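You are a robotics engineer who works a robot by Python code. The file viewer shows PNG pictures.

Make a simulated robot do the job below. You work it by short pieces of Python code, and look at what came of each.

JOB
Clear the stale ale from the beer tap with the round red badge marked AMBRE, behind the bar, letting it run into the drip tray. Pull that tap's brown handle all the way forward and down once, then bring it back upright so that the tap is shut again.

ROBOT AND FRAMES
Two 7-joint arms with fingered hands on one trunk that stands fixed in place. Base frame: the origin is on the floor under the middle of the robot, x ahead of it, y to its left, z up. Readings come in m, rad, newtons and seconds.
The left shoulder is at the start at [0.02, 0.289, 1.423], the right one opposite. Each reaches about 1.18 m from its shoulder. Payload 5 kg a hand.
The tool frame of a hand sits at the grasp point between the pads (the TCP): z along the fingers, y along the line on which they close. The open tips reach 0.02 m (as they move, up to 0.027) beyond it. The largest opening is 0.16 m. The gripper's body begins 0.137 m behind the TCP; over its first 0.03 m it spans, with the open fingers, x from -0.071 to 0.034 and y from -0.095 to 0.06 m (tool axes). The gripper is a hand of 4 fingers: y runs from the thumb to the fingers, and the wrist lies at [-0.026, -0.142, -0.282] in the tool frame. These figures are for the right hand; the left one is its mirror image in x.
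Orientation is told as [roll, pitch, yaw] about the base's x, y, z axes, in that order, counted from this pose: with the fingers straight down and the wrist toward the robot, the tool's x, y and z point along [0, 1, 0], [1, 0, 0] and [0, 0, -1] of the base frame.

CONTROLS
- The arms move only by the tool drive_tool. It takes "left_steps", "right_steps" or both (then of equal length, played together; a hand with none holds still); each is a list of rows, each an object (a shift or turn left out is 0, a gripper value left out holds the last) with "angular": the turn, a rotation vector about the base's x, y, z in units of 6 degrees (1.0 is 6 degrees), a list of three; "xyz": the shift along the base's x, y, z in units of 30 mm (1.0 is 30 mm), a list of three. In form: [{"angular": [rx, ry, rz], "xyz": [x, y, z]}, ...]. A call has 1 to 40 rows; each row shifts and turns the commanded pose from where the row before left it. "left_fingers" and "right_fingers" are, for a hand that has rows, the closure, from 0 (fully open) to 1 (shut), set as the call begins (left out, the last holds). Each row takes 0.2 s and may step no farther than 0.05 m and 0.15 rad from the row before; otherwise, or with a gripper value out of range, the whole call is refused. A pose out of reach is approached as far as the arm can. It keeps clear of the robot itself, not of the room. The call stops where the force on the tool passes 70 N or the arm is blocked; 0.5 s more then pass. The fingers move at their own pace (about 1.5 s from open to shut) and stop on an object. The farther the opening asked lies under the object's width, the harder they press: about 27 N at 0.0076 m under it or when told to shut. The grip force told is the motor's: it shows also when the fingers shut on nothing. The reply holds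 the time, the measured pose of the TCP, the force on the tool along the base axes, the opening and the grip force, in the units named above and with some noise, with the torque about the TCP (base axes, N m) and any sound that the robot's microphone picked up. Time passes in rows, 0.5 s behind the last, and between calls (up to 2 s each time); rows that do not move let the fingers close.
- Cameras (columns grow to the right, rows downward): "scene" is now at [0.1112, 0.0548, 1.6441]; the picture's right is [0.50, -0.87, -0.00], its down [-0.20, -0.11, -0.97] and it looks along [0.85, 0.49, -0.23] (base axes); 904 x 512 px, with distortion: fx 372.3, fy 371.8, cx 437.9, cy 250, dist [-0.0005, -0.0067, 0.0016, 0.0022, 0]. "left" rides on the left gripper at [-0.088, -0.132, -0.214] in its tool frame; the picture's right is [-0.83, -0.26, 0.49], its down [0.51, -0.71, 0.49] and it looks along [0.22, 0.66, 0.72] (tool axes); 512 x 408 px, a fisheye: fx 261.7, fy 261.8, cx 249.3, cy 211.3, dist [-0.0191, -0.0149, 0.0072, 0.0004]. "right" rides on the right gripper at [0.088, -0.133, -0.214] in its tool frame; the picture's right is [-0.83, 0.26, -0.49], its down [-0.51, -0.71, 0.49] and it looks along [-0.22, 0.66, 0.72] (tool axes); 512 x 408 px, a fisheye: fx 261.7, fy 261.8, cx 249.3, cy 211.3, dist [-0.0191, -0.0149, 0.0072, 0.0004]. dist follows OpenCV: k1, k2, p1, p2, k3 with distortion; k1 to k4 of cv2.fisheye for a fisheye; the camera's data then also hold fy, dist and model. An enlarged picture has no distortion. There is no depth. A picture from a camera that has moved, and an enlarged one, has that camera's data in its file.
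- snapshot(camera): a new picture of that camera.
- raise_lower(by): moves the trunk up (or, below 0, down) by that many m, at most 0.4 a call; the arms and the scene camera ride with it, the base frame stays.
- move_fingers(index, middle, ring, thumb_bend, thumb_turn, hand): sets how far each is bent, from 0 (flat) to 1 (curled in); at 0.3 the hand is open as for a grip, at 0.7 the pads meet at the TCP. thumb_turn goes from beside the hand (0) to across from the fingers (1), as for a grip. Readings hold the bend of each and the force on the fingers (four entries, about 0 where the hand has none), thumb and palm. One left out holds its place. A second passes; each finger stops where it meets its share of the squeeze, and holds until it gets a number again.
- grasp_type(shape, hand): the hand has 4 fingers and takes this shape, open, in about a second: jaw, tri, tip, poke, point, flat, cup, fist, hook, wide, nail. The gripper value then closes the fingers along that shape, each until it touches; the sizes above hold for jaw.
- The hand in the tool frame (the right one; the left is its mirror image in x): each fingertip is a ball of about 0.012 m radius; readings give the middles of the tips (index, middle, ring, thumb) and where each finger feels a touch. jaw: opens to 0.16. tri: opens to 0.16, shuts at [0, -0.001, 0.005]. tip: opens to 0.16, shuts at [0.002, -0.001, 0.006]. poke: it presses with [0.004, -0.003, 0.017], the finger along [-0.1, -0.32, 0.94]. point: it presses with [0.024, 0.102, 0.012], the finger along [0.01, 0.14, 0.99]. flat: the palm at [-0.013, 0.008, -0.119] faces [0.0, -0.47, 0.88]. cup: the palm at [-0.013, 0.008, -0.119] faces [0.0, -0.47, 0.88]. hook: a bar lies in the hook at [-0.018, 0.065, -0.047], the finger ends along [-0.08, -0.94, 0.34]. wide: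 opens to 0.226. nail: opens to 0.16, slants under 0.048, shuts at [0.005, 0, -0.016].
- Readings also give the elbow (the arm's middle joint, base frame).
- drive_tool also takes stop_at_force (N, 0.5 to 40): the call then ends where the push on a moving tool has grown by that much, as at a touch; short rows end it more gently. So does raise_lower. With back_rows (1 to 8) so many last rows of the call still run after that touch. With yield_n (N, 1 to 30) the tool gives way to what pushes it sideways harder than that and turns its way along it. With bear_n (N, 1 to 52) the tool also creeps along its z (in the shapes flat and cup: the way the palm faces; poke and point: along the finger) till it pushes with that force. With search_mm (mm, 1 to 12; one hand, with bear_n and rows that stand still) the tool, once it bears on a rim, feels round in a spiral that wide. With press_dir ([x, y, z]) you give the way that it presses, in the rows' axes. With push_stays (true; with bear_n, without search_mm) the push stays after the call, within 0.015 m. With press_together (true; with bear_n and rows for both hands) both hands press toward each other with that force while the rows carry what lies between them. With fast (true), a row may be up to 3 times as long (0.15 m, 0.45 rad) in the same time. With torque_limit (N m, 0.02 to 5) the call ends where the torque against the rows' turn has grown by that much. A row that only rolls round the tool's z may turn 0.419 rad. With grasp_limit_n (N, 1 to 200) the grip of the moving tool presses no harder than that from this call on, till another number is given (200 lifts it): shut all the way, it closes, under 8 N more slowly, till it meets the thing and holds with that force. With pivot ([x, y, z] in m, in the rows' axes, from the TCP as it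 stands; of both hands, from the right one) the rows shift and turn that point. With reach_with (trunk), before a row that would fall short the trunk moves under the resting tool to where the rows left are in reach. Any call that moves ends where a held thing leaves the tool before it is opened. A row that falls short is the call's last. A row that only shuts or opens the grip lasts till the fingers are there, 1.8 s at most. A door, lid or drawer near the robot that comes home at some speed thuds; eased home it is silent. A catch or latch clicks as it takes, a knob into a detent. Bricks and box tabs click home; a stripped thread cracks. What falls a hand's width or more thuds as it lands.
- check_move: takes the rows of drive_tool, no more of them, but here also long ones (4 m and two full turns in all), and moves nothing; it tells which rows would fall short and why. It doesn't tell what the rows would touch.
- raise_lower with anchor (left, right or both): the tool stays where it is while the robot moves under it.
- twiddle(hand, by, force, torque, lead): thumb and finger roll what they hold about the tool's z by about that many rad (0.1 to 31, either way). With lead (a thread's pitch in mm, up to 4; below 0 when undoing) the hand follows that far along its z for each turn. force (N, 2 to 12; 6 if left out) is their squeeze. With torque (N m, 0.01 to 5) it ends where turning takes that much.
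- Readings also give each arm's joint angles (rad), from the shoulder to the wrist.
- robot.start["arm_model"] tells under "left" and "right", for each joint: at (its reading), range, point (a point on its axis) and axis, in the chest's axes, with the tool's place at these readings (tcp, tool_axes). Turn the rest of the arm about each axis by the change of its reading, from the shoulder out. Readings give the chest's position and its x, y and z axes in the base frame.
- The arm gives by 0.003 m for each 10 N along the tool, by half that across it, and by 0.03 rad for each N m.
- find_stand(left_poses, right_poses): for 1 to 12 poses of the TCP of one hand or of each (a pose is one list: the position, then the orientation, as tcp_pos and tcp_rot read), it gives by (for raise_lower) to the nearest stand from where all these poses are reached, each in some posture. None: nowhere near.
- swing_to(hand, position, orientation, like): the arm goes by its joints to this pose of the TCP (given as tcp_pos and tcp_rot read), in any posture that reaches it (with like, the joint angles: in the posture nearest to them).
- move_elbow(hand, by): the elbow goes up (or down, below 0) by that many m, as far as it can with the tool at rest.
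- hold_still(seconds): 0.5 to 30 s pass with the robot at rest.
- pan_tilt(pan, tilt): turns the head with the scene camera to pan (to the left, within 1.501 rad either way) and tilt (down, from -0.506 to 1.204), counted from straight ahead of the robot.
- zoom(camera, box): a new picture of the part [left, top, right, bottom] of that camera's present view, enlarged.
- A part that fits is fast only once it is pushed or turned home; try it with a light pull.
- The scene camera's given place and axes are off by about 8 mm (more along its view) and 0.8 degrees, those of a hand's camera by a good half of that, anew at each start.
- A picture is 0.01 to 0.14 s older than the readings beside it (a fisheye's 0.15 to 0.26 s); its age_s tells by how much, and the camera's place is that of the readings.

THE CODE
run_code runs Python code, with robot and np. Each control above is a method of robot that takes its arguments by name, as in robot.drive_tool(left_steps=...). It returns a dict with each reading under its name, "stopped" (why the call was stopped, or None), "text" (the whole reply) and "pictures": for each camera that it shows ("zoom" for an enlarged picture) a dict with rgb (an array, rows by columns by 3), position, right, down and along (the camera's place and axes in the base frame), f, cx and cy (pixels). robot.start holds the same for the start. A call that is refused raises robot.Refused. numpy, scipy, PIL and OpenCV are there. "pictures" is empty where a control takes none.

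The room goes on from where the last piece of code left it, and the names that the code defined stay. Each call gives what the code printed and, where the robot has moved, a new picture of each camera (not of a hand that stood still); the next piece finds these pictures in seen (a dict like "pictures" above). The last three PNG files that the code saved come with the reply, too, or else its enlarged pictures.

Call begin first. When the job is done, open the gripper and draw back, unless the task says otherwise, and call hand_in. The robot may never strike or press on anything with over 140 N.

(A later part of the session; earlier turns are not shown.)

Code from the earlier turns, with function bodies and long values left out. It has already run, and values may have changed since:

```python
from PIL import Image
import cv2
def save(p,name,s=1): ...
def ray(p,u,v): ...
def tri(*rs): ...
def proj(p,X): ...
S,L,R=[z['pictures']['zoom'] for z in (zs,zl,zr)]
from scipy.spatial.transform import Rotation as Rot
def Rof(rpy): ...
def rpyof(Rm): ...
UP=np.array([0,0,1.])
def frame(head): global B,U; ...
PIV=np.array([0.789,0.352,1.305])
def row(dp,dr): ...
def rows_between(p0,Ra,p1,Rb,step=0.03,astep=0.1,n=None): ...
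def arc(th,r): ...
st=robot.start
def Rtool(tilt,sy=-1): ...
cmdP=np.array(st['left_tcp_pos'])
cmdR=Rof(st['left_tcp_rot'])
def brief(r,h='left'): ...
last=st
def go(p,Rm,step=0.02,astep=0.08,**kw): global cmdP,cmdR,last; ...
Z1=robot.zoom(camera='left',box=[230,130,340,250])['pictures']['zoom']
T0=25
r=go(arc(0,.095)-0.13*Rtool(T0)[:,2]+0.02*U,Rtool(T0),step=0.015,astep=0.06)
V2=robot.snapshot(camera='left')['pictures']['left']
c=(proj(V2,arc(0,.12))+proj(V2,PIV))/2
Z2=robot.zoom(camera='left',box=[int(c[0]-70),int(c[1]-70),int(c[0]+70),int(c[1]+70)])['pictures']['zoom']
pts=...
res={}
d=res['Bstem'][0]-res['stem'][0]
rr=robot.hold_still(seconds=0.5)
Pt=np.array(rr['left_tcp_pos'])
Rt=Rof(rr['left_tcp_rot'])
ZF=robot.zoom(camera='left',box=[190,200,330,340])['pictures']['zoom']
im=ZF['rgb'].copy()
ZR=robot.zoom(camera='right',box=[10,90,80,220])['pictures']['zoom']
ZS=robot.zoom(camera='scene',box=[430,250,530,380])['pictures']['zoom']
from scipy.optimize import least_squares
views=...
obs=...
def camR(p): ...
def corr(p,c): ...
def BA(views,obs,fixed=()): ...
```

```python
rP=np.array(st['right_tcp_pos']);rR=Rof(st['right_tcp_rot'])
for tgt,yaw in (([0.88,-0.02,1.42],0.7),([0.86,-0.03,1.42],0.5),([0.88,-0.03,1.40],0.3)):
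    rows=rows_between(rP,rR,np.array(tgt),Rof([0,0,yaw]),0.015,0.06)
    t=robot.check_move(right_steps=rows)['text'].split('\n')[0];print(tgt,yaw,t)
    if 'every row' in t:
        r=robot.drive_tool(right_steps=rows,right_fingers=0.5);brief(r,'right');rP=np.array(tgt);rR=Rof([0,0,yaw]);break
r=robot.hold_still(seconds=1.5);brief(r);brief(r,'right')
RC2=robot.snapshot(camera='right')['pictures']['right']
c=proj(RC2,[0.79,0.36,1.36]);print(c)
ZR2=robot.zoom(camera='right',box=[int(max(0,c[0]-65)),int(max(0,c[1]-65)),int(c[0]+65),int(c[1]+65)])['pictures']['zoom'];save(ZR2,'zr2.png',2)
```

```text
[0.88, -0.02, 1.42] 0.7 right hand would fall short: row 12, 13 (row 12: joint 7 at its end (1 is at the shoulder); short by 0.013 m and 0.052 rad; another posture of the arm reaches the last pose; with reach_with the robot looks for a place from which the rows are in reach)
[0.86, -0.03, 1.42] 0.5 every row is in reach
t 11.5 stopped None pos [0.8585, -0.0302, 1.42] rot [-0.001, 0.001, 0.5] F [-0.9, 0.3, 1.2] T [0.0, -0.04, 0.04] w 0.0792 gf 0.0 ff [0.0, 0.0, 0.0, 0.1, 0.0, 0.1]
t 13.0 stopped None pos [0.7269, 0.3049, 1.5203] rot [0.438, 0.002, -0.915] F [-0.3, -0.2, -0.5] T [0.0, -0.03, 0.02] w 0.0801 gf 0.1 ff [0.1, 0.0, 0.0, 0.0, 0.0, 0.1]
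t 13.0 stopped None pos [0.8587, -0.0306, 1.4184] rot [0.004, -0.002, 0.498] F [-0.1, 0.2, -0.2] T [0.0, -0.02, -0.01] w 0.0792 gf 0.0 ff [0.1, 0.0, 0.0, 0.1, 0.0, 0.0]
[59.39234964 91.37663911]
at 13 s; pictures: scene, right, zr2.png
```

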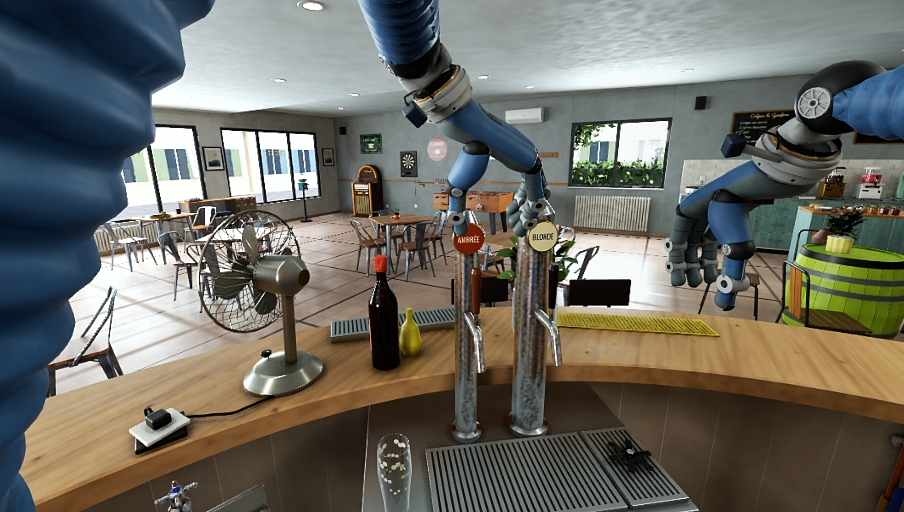

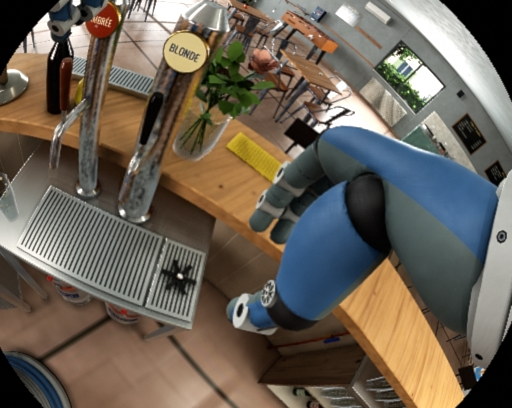

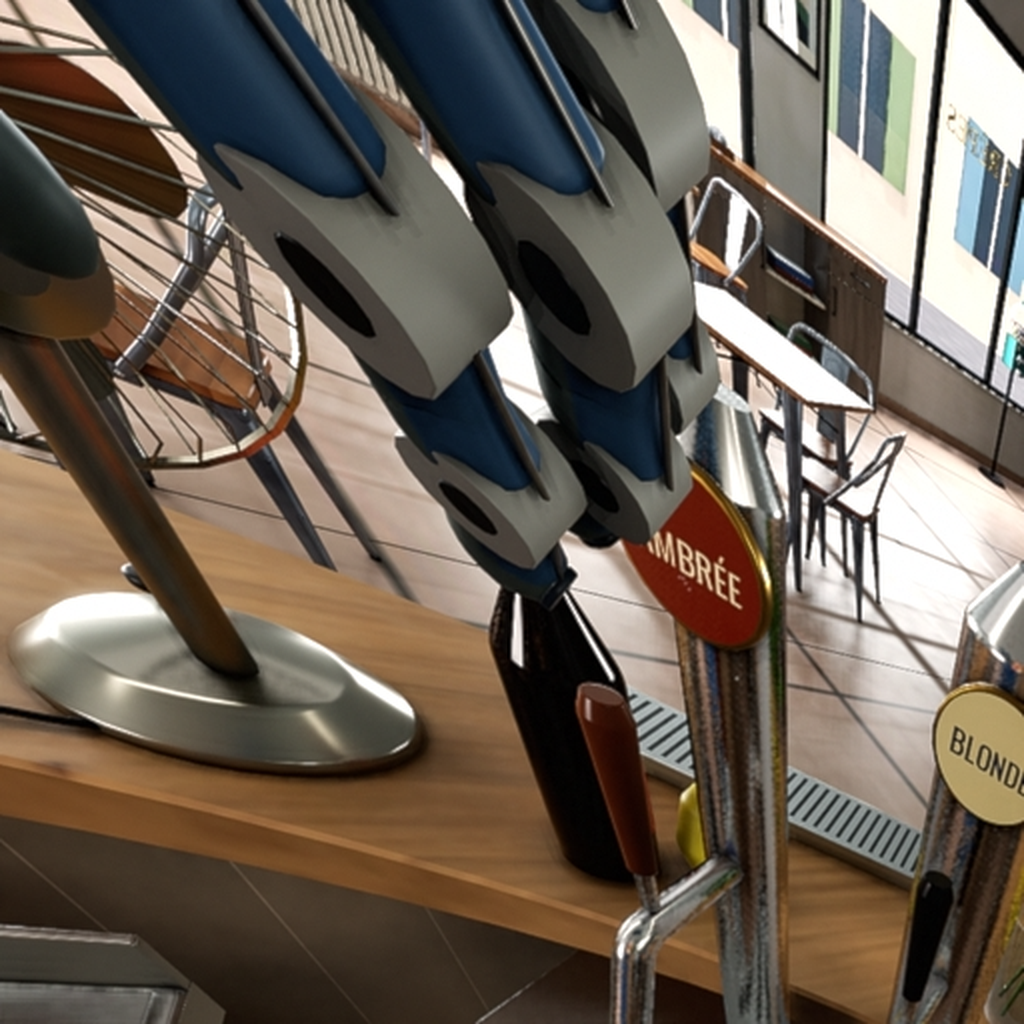

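```python
views['ZR2']=(ZR2,'right');views['RC2']=(RC2,'right')
for n,uv in {'top':(600,694),'bot':(644,870),'stem':(652,908),'root':(728,873),'Btop':(936,879),'Bbot':(914,996),'badge':(695,560),'Bbadge':(990,753),'ttop':(722,397)}.items():
    obs[n]['ZR2']=(uv[0]/2-.25,uv[1]/2-.25)
obs['star']['RC2']=(179.5,276)
obs['spout']['RC2']=(53.5,167)
C,X=BA(views,obs)
# right only
for n in ('top','bot','stem'):
    print(n,tri(ray(ZR,*obs[n]['ZR']),ray(ZR2,*obs[n]['ZR2'])))
for v,(p,c) in views.items(): print(v,p['position'],p['along'],p['f'],p['cx'],p['cy'])
```

```text
top [0.7945 0.3631 1.4074] [('ZS', np.float64(0.1)), ('ZR', np.float64(1.1)), ('L', np.float64(0.9)), ('Z1', np.float64(1.5)), ('ZR2', np.float64(0.7))]
bot [0.7958 0.3626 1.306 ] [('ZS', np.float64(0.1)), ('ZR', np.float64(0.7)), ('L', np.float64(0.4)), ('Z1', np.float64(1.4)), ('ZF', np.float64(3.8)), ('ZR2', np.float64(0.9))]
stem [0.7956 0.3621 1.2763] [('ZS', np.float64(0.3)), ('ZR', np.float64(1.8)), ('L', np.float64(1.6)), ('Z1', np.float64(1.4)), ('ZF', np.float64(2.2)), ('ZR2', np.float64(1.2))]
spout [0.7602 0.3336 1.1916] [('ZS', np.float64(1.5)), ('ZR', np.float64(0.6)), ('L', np.float64(1.2)), ('Z1', np.float64(1.8)), ('Z2', np.float64(4.1)), ('RC2', np.float64(1.5))]
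root [0.8624 0.4139 1.2642] [('ZS', np.float64(1.4)), ('ZR', np.float64(1.4)), ('L', np.float64(1.8)), ('Z1', np.float64(4.5)), ('ZF', np.float64(1.8)), ('ZR2', np.float64(7.2))]
Btop [0.8981 0.2284 1.4085] [('ZS', np.float64(0.3)), ('L', np.float64(0.2)), ('Z1', np.float64(0.5)), ('R', np.float64(2.2)), ('ZR2', np.float64(1.5))]
Bbot [0.9012 0.2277 1.3069] [('ZS', np.float64(0.4)), ('L', np.float64(0.5)), ('Z1', np.float64(1.9)), ('ZF', np.float64(2.8)), ('ZR2', np.float64(1.0))]
Bstem [0.9012 0.2271 1.2763] [('ZS', np.float64(0.5)), ('L', np.float64(0.7)), ('Z1', np.float64(0.5)), ('ZF', np.float64(1.2))]
Bspout [0.8644 0.1994 1.1949] [('ZS', np.float64(0.2)), ('L', np.float64(2.1)), ('Z1', np.float64(1.6))]
star [0.9718 0.0441 0.9563] [('L', np.float64(0.9)), ('Z1', np.float64(1.1)), ('R', np.float64(1.2)), ('RC2', np.float64(0.9))]
yv [0.9366 0.64   1.2067] [('ZS', np.float64(0.5)), ('ZR', np.float64(0.4))]
badge [0.859  0.4133 1.4551] [('S', np.float64(0.7)), ('L', np.float64(2.1)), ('R', np.float64(3.9)), ('ZR2', np.float64(3.7))]
Bbadge [0.9503 0.2702 1.4568] [('S', np.float64(2.3)), ('L', np.float64(1.7)), ('R', np.float64(3.7)), ('ZR2', np.float64(6.9))]
ttop [0.8816 0.4305 1.5138] [('S', np.float64(3.6)), ('L', np.float64(2.9)), ('R', np.float64(6.9)), ('ZR2', np.float64(5.2))]
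[[-0.0035  0.0065 -0.0013 -0.0209 -0.0088  0.0035]
 [-0.0041  0.0022  0.0158  0.0023 -0.0031 -0.0002]
 [-0.0088  0.0059  0.0027 -0.      0.0033 -0.0022]]
sd [0.0019 0.0013 0.0024 0.0018 0.0012 0.0025]
top (array([0.7981, 0.3585, 1.4194]), [0.0007, 0.0007])
bot (array([0.8   , 0.3599, 1.3178]), [0.0006, 0.0006])
stem (array([0.7989, 0.3586, 1.2888]), [0.0014, 0.0014])
S [0.1112 0.0548 1.6441] [ 0.8451  0.4851 -0.225 ] 734.2 310.3 118.5
ZS [0.1117 0.0519 1.644 ] [ 0.8448  0.4858 -0.2244] 1468.8 286.3 -0.1
L [0.4019 0.5521 1.7914] [ 0.655   0.2159 -0.7242] 523.1 -49.2 441.6
Z1 [0.4391 0.4585 1.7777] [ 0.6855 -0.0895 -0.7226] 1039.1 100.4 350.0
Z2 [0.5102 0.3047 1.6765] [ 0.7983 -0.2126 -0.5634] 728.7 93.4 -58.2
ZF [0.5103 0.3047 1.6765] [ 0.7983 -0.2125 -0.5636] 844.8 214.4 37.8
R [0.5874 0.045  1.7216] [ 0.6543 -0.2197 -0.7237] 221.0 473.8 473.8
ZR [0.5863 0.0442 1.7221] [ 0.655  -0.2202 -0.7228] 603.7 962.9 481.9
ZR2 [ 0.7018 -0.0173  1.633 ] [ 0.6792  0.1222 -0.7236] 268.1 574.6 574.6
RC2 [ 0.7018 -0.0173  1.633 ] [ 0.6792  0.1222 -0.7236] 261.7 249.3 211.3
at 13 s; pictures: none, as the robot has not moved
```

```python
PIV=np.array([0.796,0.362,1.275]); frame(np.radians(37.6))
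T0=20; RG=0.11; OFF=np.array([0.003,0,0.005])
def pose(th,r=None,k=1.0):
    Rm=Rtool(T0+k*th); return arc(th,RG if r is None else r)-Rm@OFF,Rm
way=[(cmdP,cmdR),(pose(0)[0]-0.06*pose(0)[1][:,2],pose(0)[1])]+[pose(a) for a in range(0,101,10)]
rows=[]
for (a,Ra),(b,Rb) in zip(way[:-1],way[1:]): rows+=rows_between(a,Ra,b,Rb,n=1)
print(robot.check_move(left_steps=rows)['text'])
r=go(*way[1],step=0.01,astep=0.04,stop_at_force=6)
def look(tag='',half=60,cams=('left','right','scene'),pts=()):
    global last
    rr=robot.hold_still(seconds=0.6);brief(rr);last=rr
    Pt=np.array(rr['left_tcp_pos']);Rt=Rof(rr['left_tcp_rot'])
    out={}
    for cam in cams:
        V=robot.snapshot(camera=cam)['pictures'][cam]
        c=proj(corr(V,C[cam]),(Pt+PIV)/2);H,W=V['rgb'].shape[:2]
        h=half
        x0=int(np.clip(c[0]-h,0,W-2*h));y0=int(np.clip(c[1]-h,0,H-2*h))
        Z=robot.zoom(camera=cam,box=[x0,y0,x0+2*h,y0+2*h])['pictures']['zoom'];out[cam]=Z
        Zc=corr(Z,C[cam]);s=2 if cam!='scene' else 1.5
        im=cv2.resize(Z['rgb'],None,fx=s,fy=s,interpolation=cv2.INTER_CUBIC)
        for t in rr['left_fingertips']:
            Xf=Pt+Rt@np.array(t);uv=proj(Zc,Xf)*s;rad=s*0.012/((Xf-Zc['position'])@Zc['along'])*Z['f']
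            cv2.circle(im,tuple(int(round(a)) for a in uv),int(rad),(255,255,0),1)
        for Xp in [PIV]+list(pts):
            cv2.drawMarker(im,tuple(int(round(a)) for a in proj(Zc,Xp)*s),(0,255,0),cv2.MARKER_CROSS,14,1)
        Image.fromarray(im).save(f'{cam}{tag}.png')
    return out
O1=look(pts=[arc(0,RG),arc(0,.133)])
```

```text
left hand would fall short: row 12 (row 12: joint 2, 6 at its end (1 is at the shoulder); short by 0.008 m and 0.07 rad; another posture of the arm reaches the last pose; with reach_with the robot looks for a place from which the rows are in reach)
left fingertips at the last pose, as now bent (base frame): [[0.744, 0.258, 1.248], [0.733, 0.249, 1.273], [0.718, 0.236, 1.295], [0.674, 0.338, 1.255]]
t 17.4 stopped None pos [0.7729, 0.3459, 1.447] rot [0.351, -0.002, -0.919] F [-0.1, -0.7, 0.5] T [-0.03, 0.02, -0.01] w 0.0801 gf 0.0 ff [0.0, 0.0, 0.0, 0.0, 0.0, 0.0]
t 18.0 stopped None pos [0.7731, 0.3458, 1.4471] rot [0.351, -0.002, -0.916] F [0.1, -0.4, 0.6] T [0.0, 0.01, -0.01] w 0.0801 gf 0.1 ff [0.1, 0.0, 0.1, 0.1, 0.0, 0.0]
at 18 s; pictures: scene, left, left.png, right.png, scene.png
```

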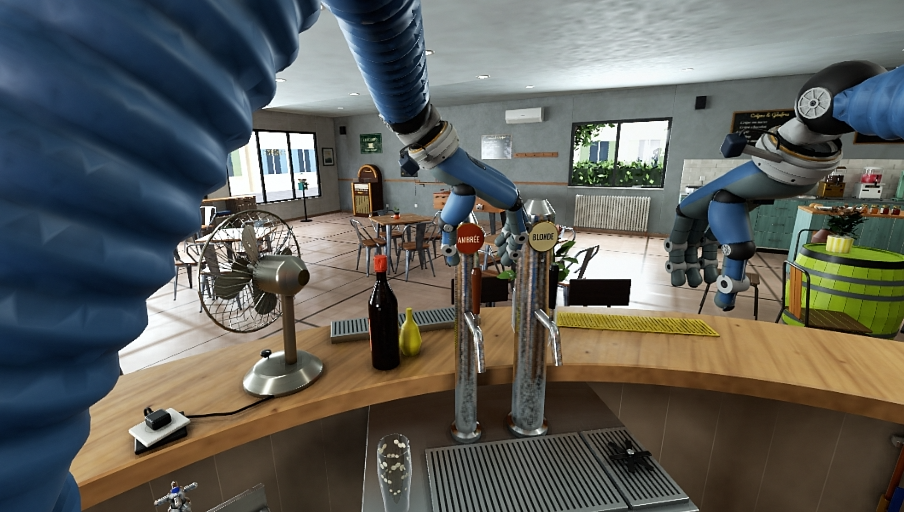

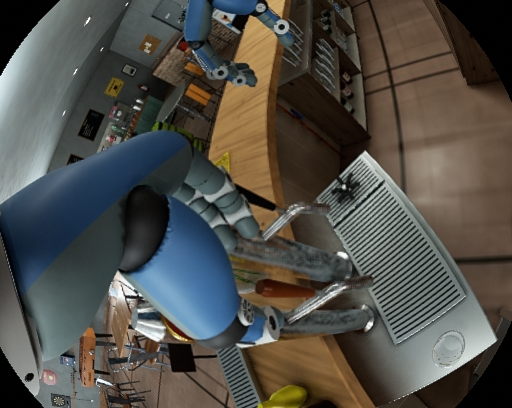

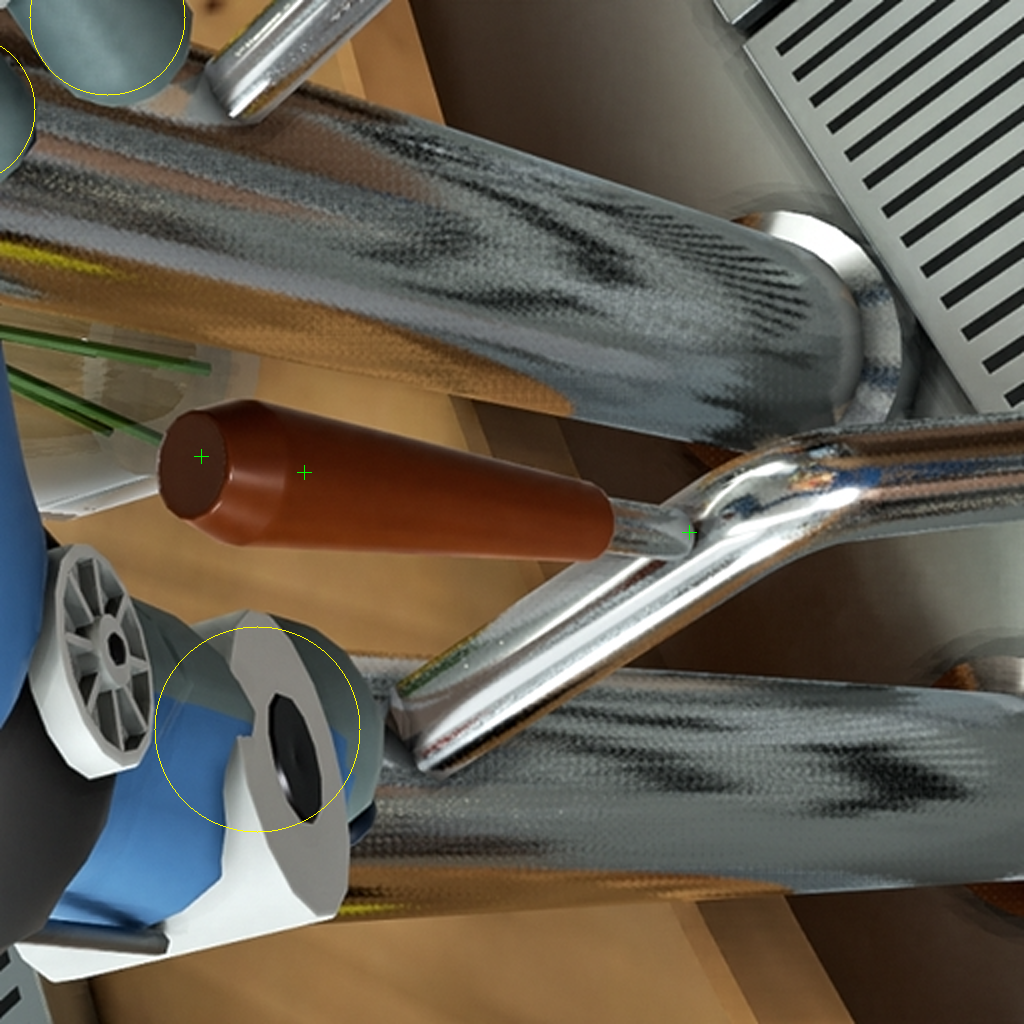

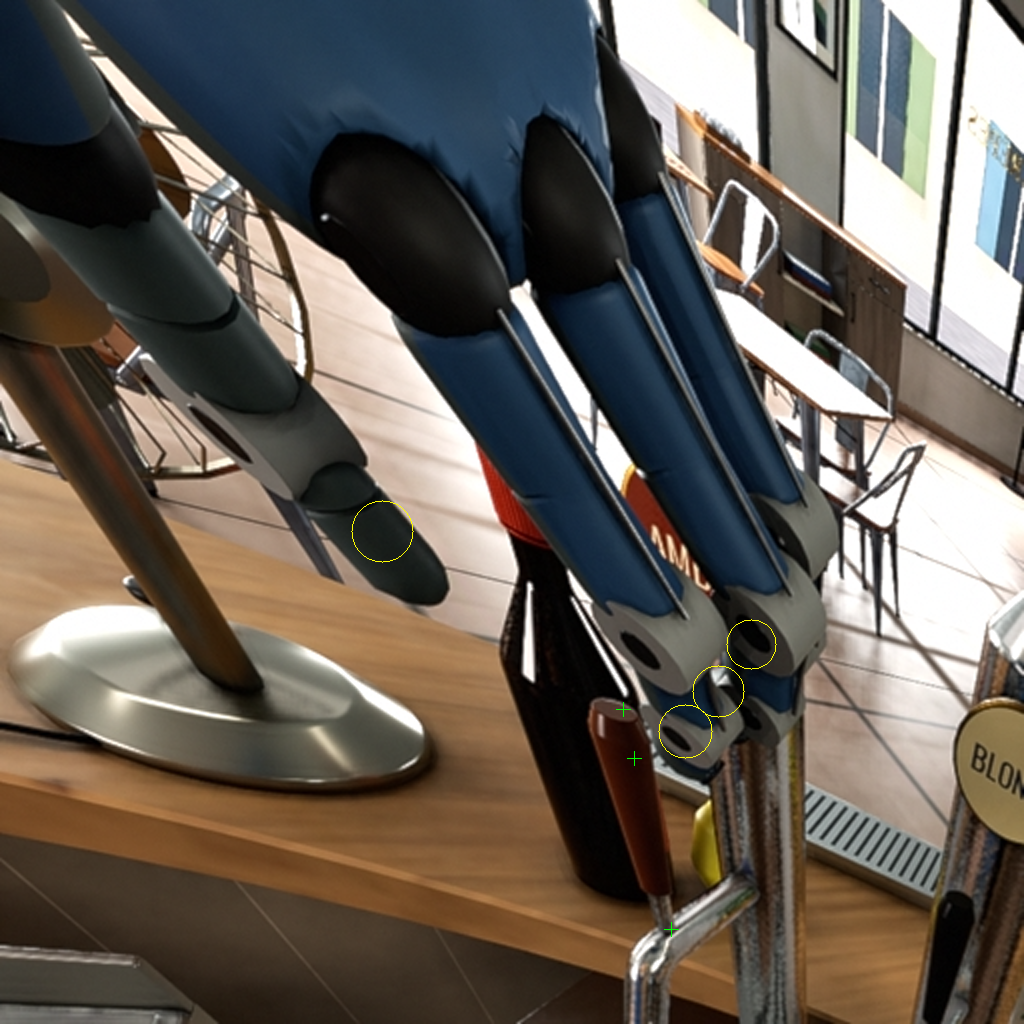

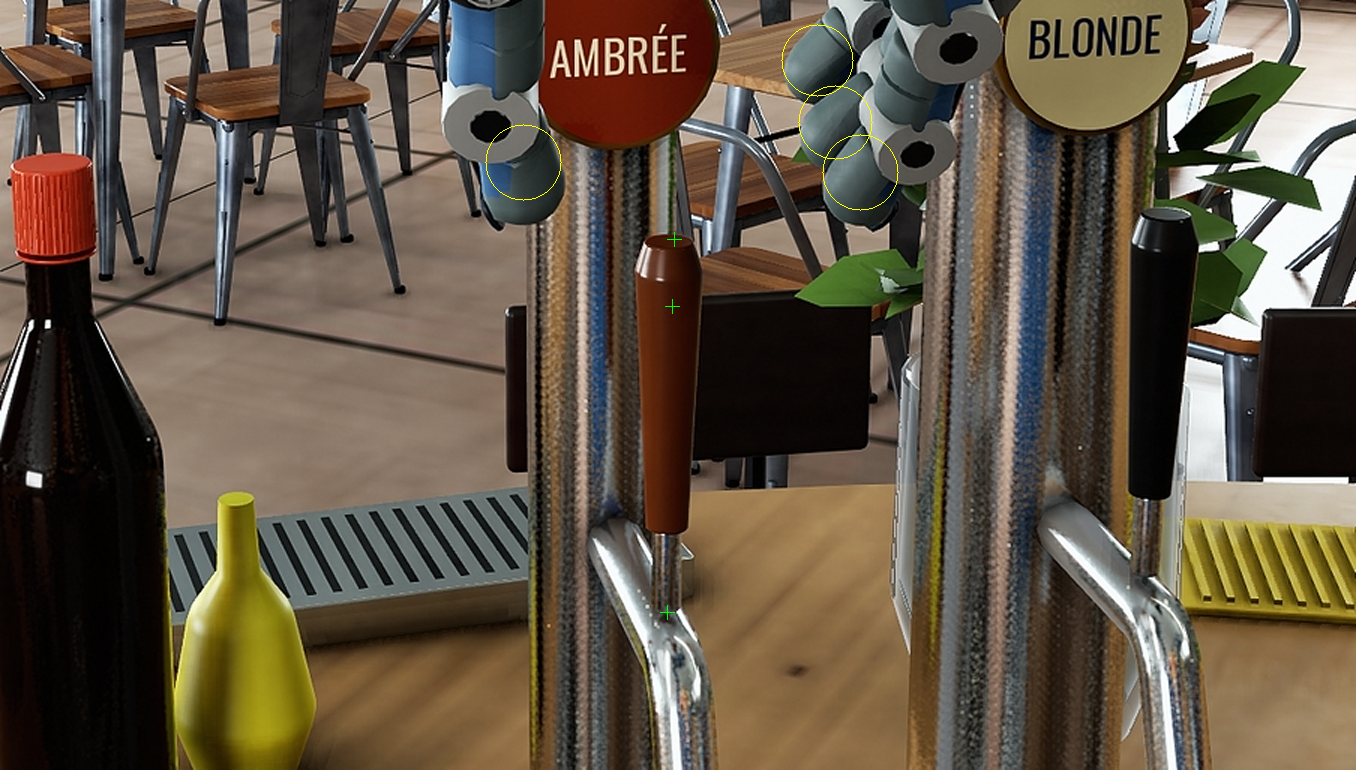

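```python
PIV=np.array([0.7955,0.3625,1.275]); RG=0.11
r=go(*pose(0),step=0.008,astep=0.04,stop_at_force=5)
r=robot.drive_tool(left_steps=[row([0,0,0],[0,0,0])]*3,left_fingers=0.72);brief(r)
O2=look(pts=[arc(0,RG),arc(0,.133)])
```

```text
t 21.0 stopped None pos [0.7892, 0.358, 1.391] rot [0.351, -0.004, -0.919] F [0.5, -0.3, 0.2] T [-0.03, -0.03, -0.03] w 0.0801 gf 0.0 ff [0.0, 0.0, 0.0, 0.0, 0.0, 0.1]
t 22.5 stopped None pos [0.789, 0.358, 1.3911] rot [0.352, -0.002, -0.919] F [0.8, 0.4, 0.8] T [0.01, 0.0, 0.0] w 0.0421 gf 0.0 ff [0.0, 0.0, 0.0, 0.0, 0.0, 0.0]
t 23.1 stopped None pos [0.789, 0.358, 1.3911] rot [0.352, -0.004, -0.919] F [0.4, -0.2, -0.4] T [-0.01, -0.02, 0.0] w 0.0421 gf 0.1 ff [0.0, 0.1, 0.0, 0.0, 0.0, 0.1]
at 23 s; pictures: scene, left, left.png, right.png, scene.png
```

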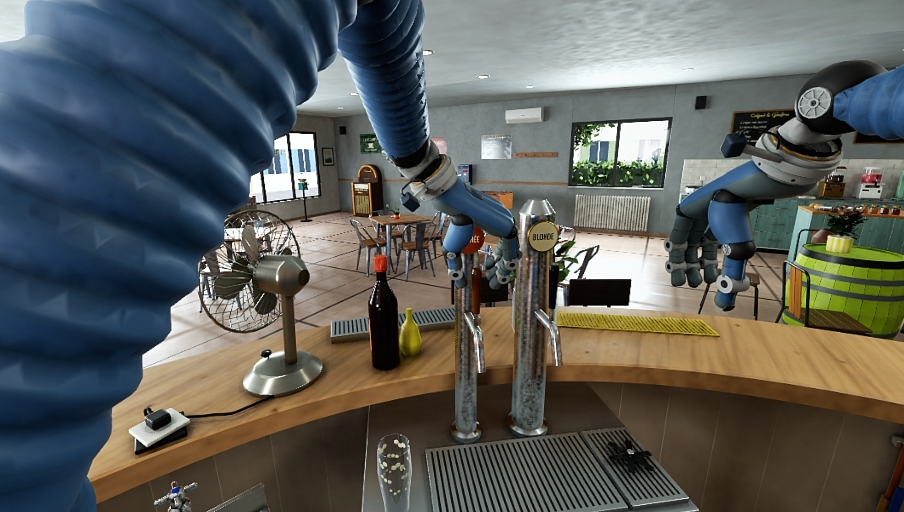

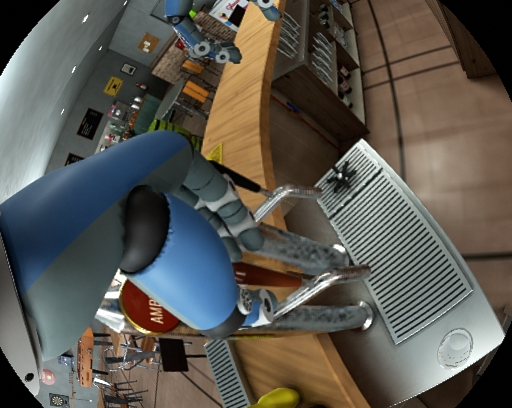

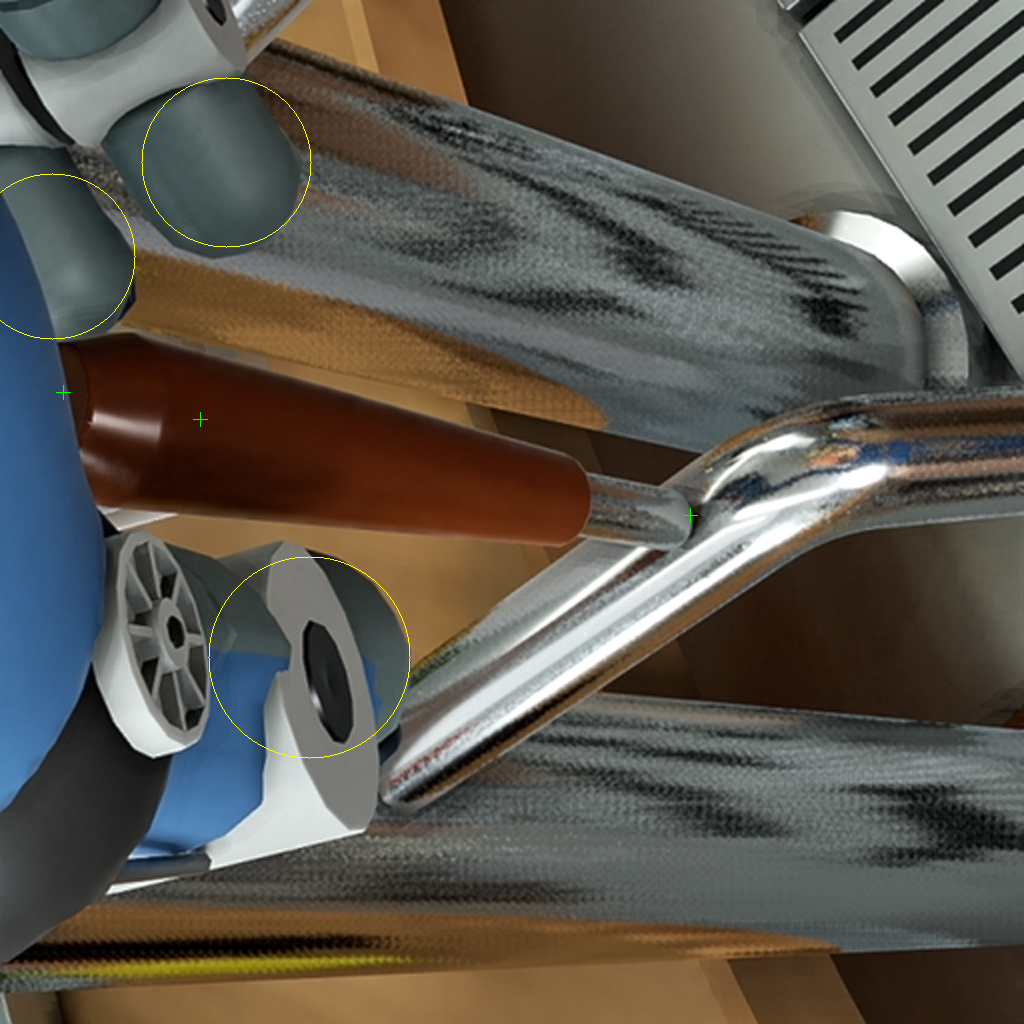

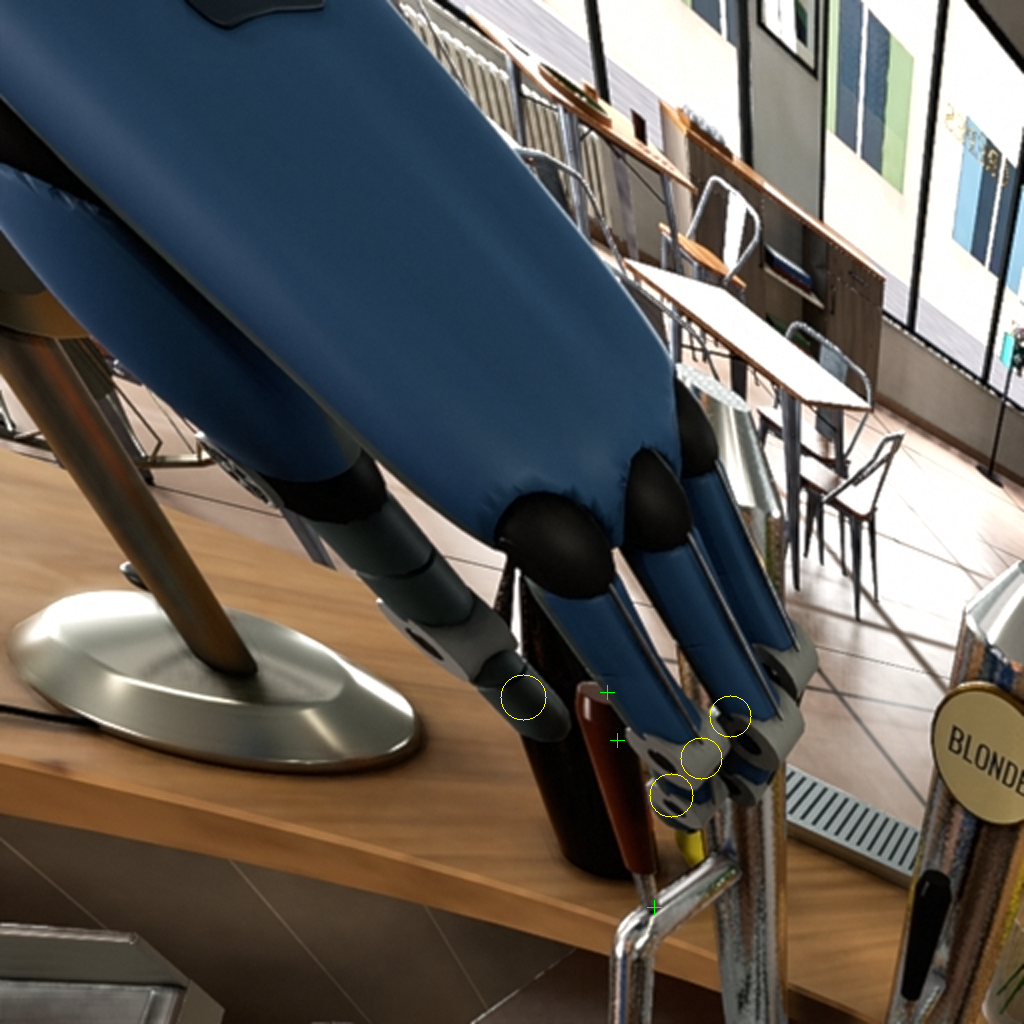

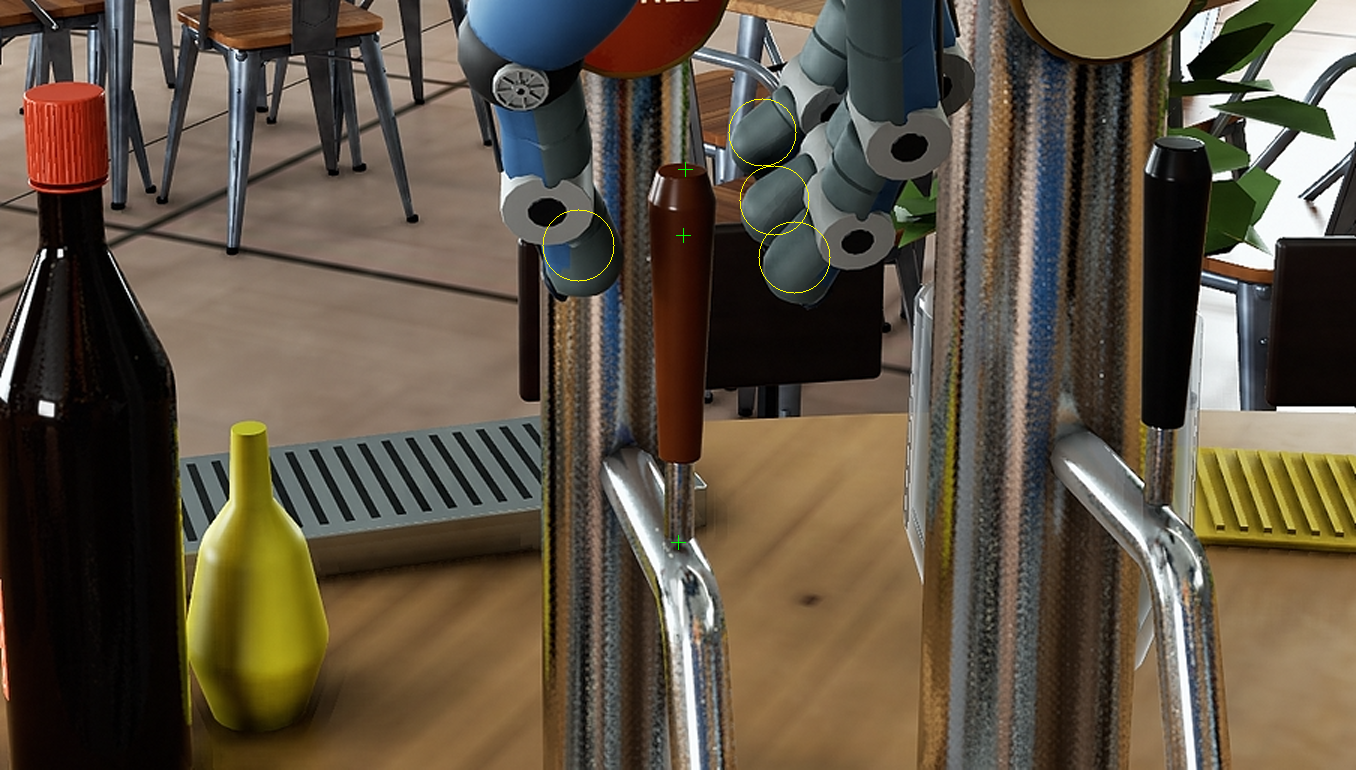

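```python
RG=0.106
r=go(*pose(0),step=0.004)
ZERO=row([0,0,0],[0,0,0])
r=robot.drive_tool(left_steps=[ZERO]*8,left_fingers=1.0,grasp_limit_n=14);print(r['text'])
O3=look(pts=[arc(0,RG),arc(0,.133)])
```

```text
t 23.9 stopped None pos [0.7902, 0.3577, 1.3875] rot [0.351, -0.003, -0.917] F [-0.9, -0.4, -0.2] T [-0.02, 0.01, -0.02] w 0.0421 gf 0.0 ff [0.1, 0.0, 0.0, 0.0, 0.0, 0.1]
time: 26.7
left_tcp_pos: [0.7899, 0.3576, 1.3872]
left_tcp_rot: [0.352, -0.004, -0.919]
left_wrist_force: [-1.0, -0.7, 0.8]
left_mean force: [-0.55, -0.11, 0.12]
left_wrist_torque: [-0.04, -0.01, 0.0]
left_grip_width: 0.0093
left_finger_force: 9.3
left_shape: jaw
left_bend: [0.69, 0.7, 0.71, 0.65, 1.0]
left_finger forces: [6.2, 1.9, 0.0, 0.0, 8.5, 0.1]
left_fingertips: [[-0.011, 0.0126, 0.0073], [0.0189, 0.0129, 0.0058], [0.0479, 0.0081, 0.0003], [0.0, -0.0228, 0.0039]]
left_touch: [[-0.0039, 0.006, 0.0093], [0.0121, 0.0042, 0.0029], -, [0.0021, -0.0121, 0.0053]]
left_joint angles: [2.588, -0.147, -0.499, 1.522, -1.958, 0.927, 1.18]
left_elbow: [0.2812, 0.2422, 1.7857]
right_tcp_pos: [0.8588, -0.0287, 1.4195]
right_tcp_rot: [0.004, -0.002, 0.498]
right_wrist_force: [-0.3, 0.4, 0.9]
right_mean force: [0.02, 0.07, 0.04]
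right_wrist_torque: [0.01, -0.01, -0.02]
right_grip_width: 0.0792
right_finger_force: 0.1
right_shape: jaw
right_bend: [0.5, 0.5, 0.5, 0.51, 1.0]
right_finger forces: [0.0, 0.0, 0.0, 0.0, 0.0, 0.0]
right_fingertips: [[0.0102, 0.0518, 0.0067], [-0.0191, 0.052, 0.0064], [-0.0475, 0.053, -0.0004], [-0.0003, -0.053, 0.0049]]
right_joint angles: [2.093, 0.255, 1.272, 1.019, 1.922, 1.073, -2.887]
right_elbow: [0.4102, -0.3688, 1.6388]
left joints allow a turn about the tool's z of: [1.396, -1.047]
trunk travel left (down, up): [-0.425, 0.265]
chest position: [0.012, 0.0012, 1.4224]
chest axes: [[1.0, 0.0, -0.0088], [0.0, 1.0, -0.0008], [0.0088, 0.0008, 1.0]]
head pan, tilt: [0.522, 0.22]
t 27.3 stopped None pos [0.7899, 0.3576, 1.3872] rot [0.352, -0.004, -0.919] F [-1.2, 0.0, -0.1] T [-0.08, -0.01, -0.01] w 0.0093 gf 9.2 ff [6.1, 1.9, 0.1, 0.1, 8.3, 0.0]
    left_touch: [[-0.0042, 0.006, 0.01], [0.0122, 0.0054, 0.0021], -, [0.0016, -0.0123, 0.0046]]
at 27 s; pictures: scene, left, left.png, right.png, scene.png
```

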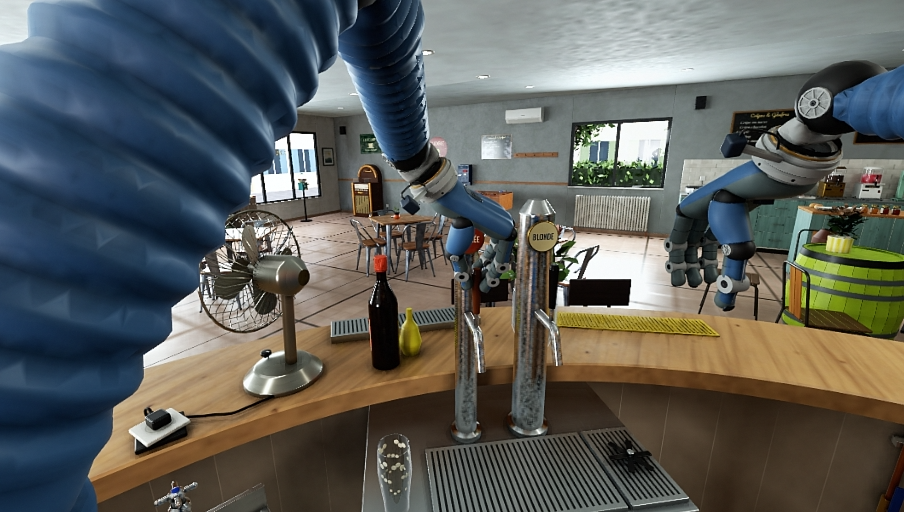

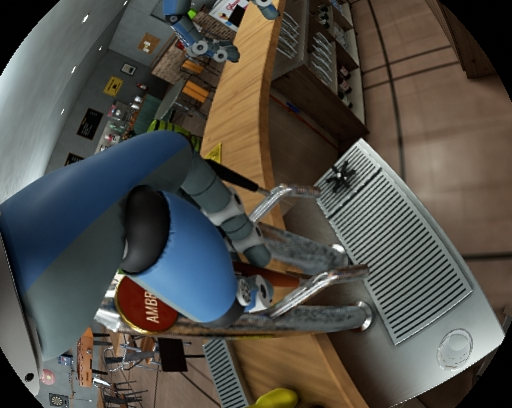

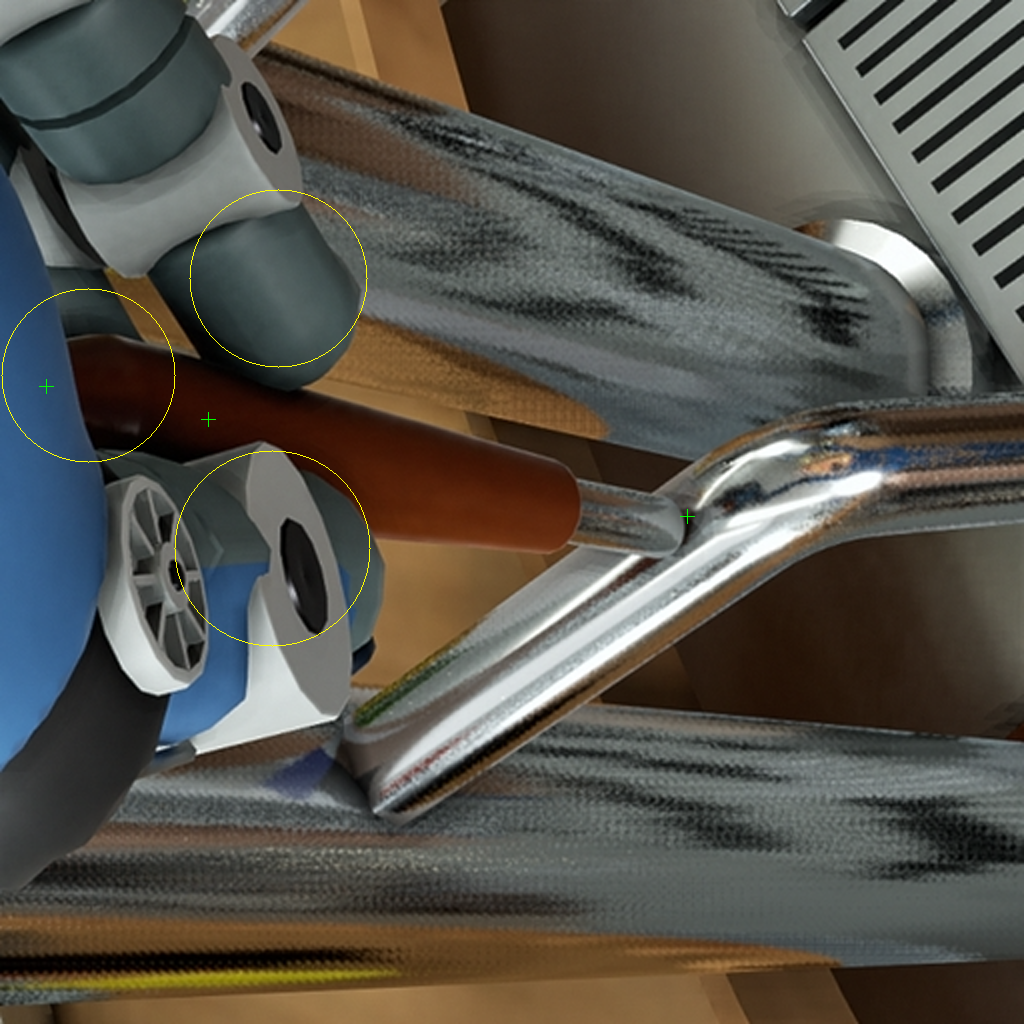

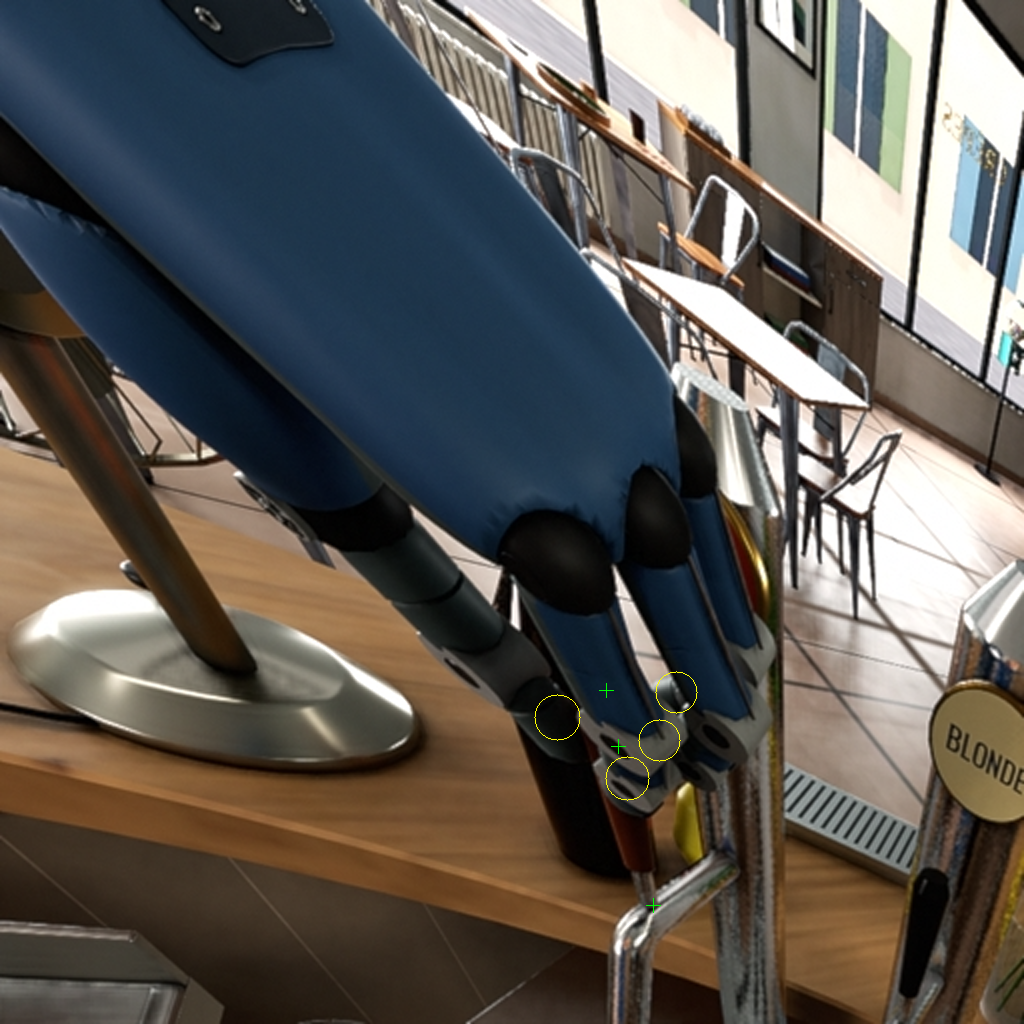

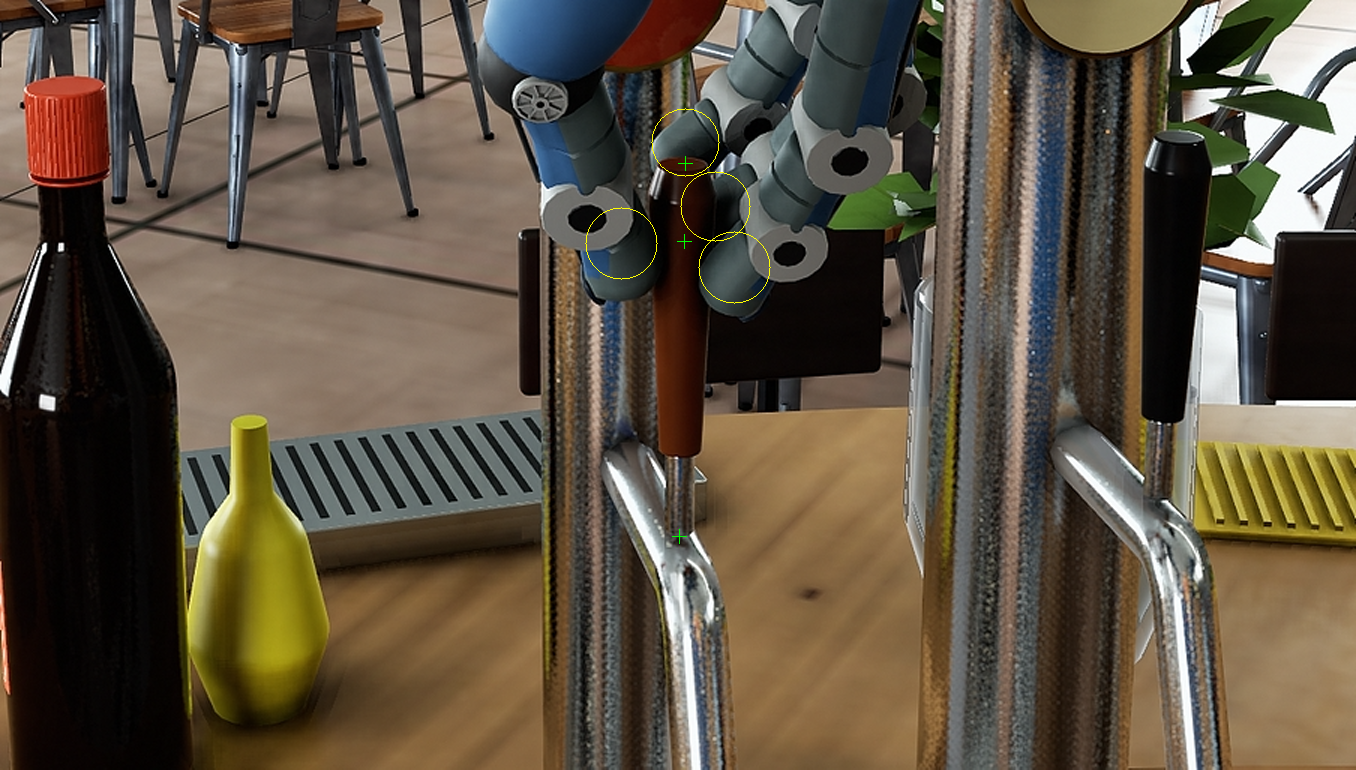

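```python
r=robot.drive_tool(left_steps=[ZERO]*3,left_fingers=1.0,grasp_limit_n=22);brief(r)
PIV=np.array([0.7955,0.3625,1.272]); RG=0.109
TH=0.; DR=0.; DB=0.; K=0.92
def pose2(th):
    p,Rm=pose(th,RG+DR,K); return p+DB*B,Rm
def step(th,sf=7,adapt=True,n=None):
    global TH,DR,DB,cmdP,cmdR,last
    n=n or max(1,int(np.ceil(abs(th-TH)/2.5)))
    rows=[];p,Rm=cmdP,cmdR
    for a in np.linspace(TH,th,n+1)[1:]:
        q,Rq=pose2(a);rows+=rows_between(p,Rm,q,Rq,n=1);p,Rm=q,Rq
    r=robot.drive_tool(left_steps=rows,stop_at_force=sf);last=r
    Pm=np.array(r['left_tcp_pos']);Rme=Rof(r['left_tcp_rot'])
    g=Pm+Rme@OFF-PIV;thm=np.degrees(np.arctan2(g@U,g[2]))
    if r['stopped']: cmdP,cmdR=Pm,Rme;TH=thm
    else: cmdP,cmdR=p,Rm;TH=th
    t=np.radians(thm);er=np.cos(t)*UP+np.sin(t)*U;et=-np.sin(t)*UP+np.cos(t)*U
    F=np.array(r['left_wrist_force']);Ft,Fr,Fb=F@et,F@er,F@B
    print(f"t {r['time']} th {th:.1f} meas {thm:.1f} r {np.hypot(g@U,g[2]):.4f} b {g@B:.4f} Ft {Ft:.1f} Fr {Fr:.1f} Fb {Fb:.1f} Tb {np.array(r['left_wrist_torque'])@B:.2f} w {r['left_grip_width']} ff {r['left_finger forces']} stop {r['stopped']} elbow {r['left_elbow']}")
    print('     touch',r.get('left_touch'),[l for l in r['text'].split('\n') if any(k in l.lower() for k in ('sound','heard','short','micro'))])
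    if adapt:
        if abs(Fr)>1.5: DR+=np.clip(Fr*0.00025,-.002,.002)
        if abs(Fb)>1.5: DB+=np.clip(Fb*0.0002,-.0015,.0015)
    return r,Ft,Fr,Fb
for a in (5,12):
    r,Ft,Fr,Fb=step(a)
    if r['stopped']: break
O4=look(pts=[arc(TH,RG),arc(TH,.136)],cams=('left','scene'))
```

```text
t 28.2 stopped None pos [0.7896, 0.357, 1.3874] rot [0.349, -0.004, -0.916] F [-2.8, -0.5, 0.2] T [-0.1, 0.0, 0.0] w 0.008 gf 22.1 ff [14.3, 5.9, 0.0, 0.0, 18.1, 0.0]
    left_touch: [[-0.0036, 0.0068, 0.0082], [0.0129, 0.005, 0.0035], -, [0.0018, -0.0117, 0.0047]]
t 29.9 th 5.0 meas 6.5 r 0.1113 b 0.0016 Ft -1.5 Fr -0.8 Fb -0.4 Tb 0.10 w 0.007 ff [14.5, 8.1, 0.0, 0.0, 18.0, 0.0] stop None elbow [0.2601, 0.229, 1.7985]
     touch [[-0.0044, 0.0059, 0.0084], [0.0131, 0.0061, 0.0034], None, [0.0029, -0.0121, 0.005]] []
t 31.2 th 12.0 meas 12.5 r 0.1129 b 0.0006 Ft -2.4 Fr -1.0 Fb -0.2 Tb 0.08 w 0.0065 ff [13.6, 8.0, 0.1, 0.0, 18.1, 0.0] stop None elbow [0.2307, 0.2183, 1.8123]
     touch [[-0.0037, 0.006, 0.0085], [0.0133, 0.0053, 0.0032], None, [0.0021, -0.0117, 0.0055]] []
t 31.9 stopped None pos [0.7715, 0.3448, 1.385] rot [0.537, -0.002, -0.917] F [2.4, 0.6, 0.4] T [-0.14, -0.07, -0.03] w 0.0065 gf 22.5 ff [13.4, 7.9, 0.0, 0.1, 18.0, 0.0]
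    left_touch: [[-0.004, 0.0059, 0.0087], [0.0127, 0.0063, 0.0029], -, [0.0021, -0.0113, 0.0053]]
at 33 s; pictures: scene, left, left.png, scene.png
```

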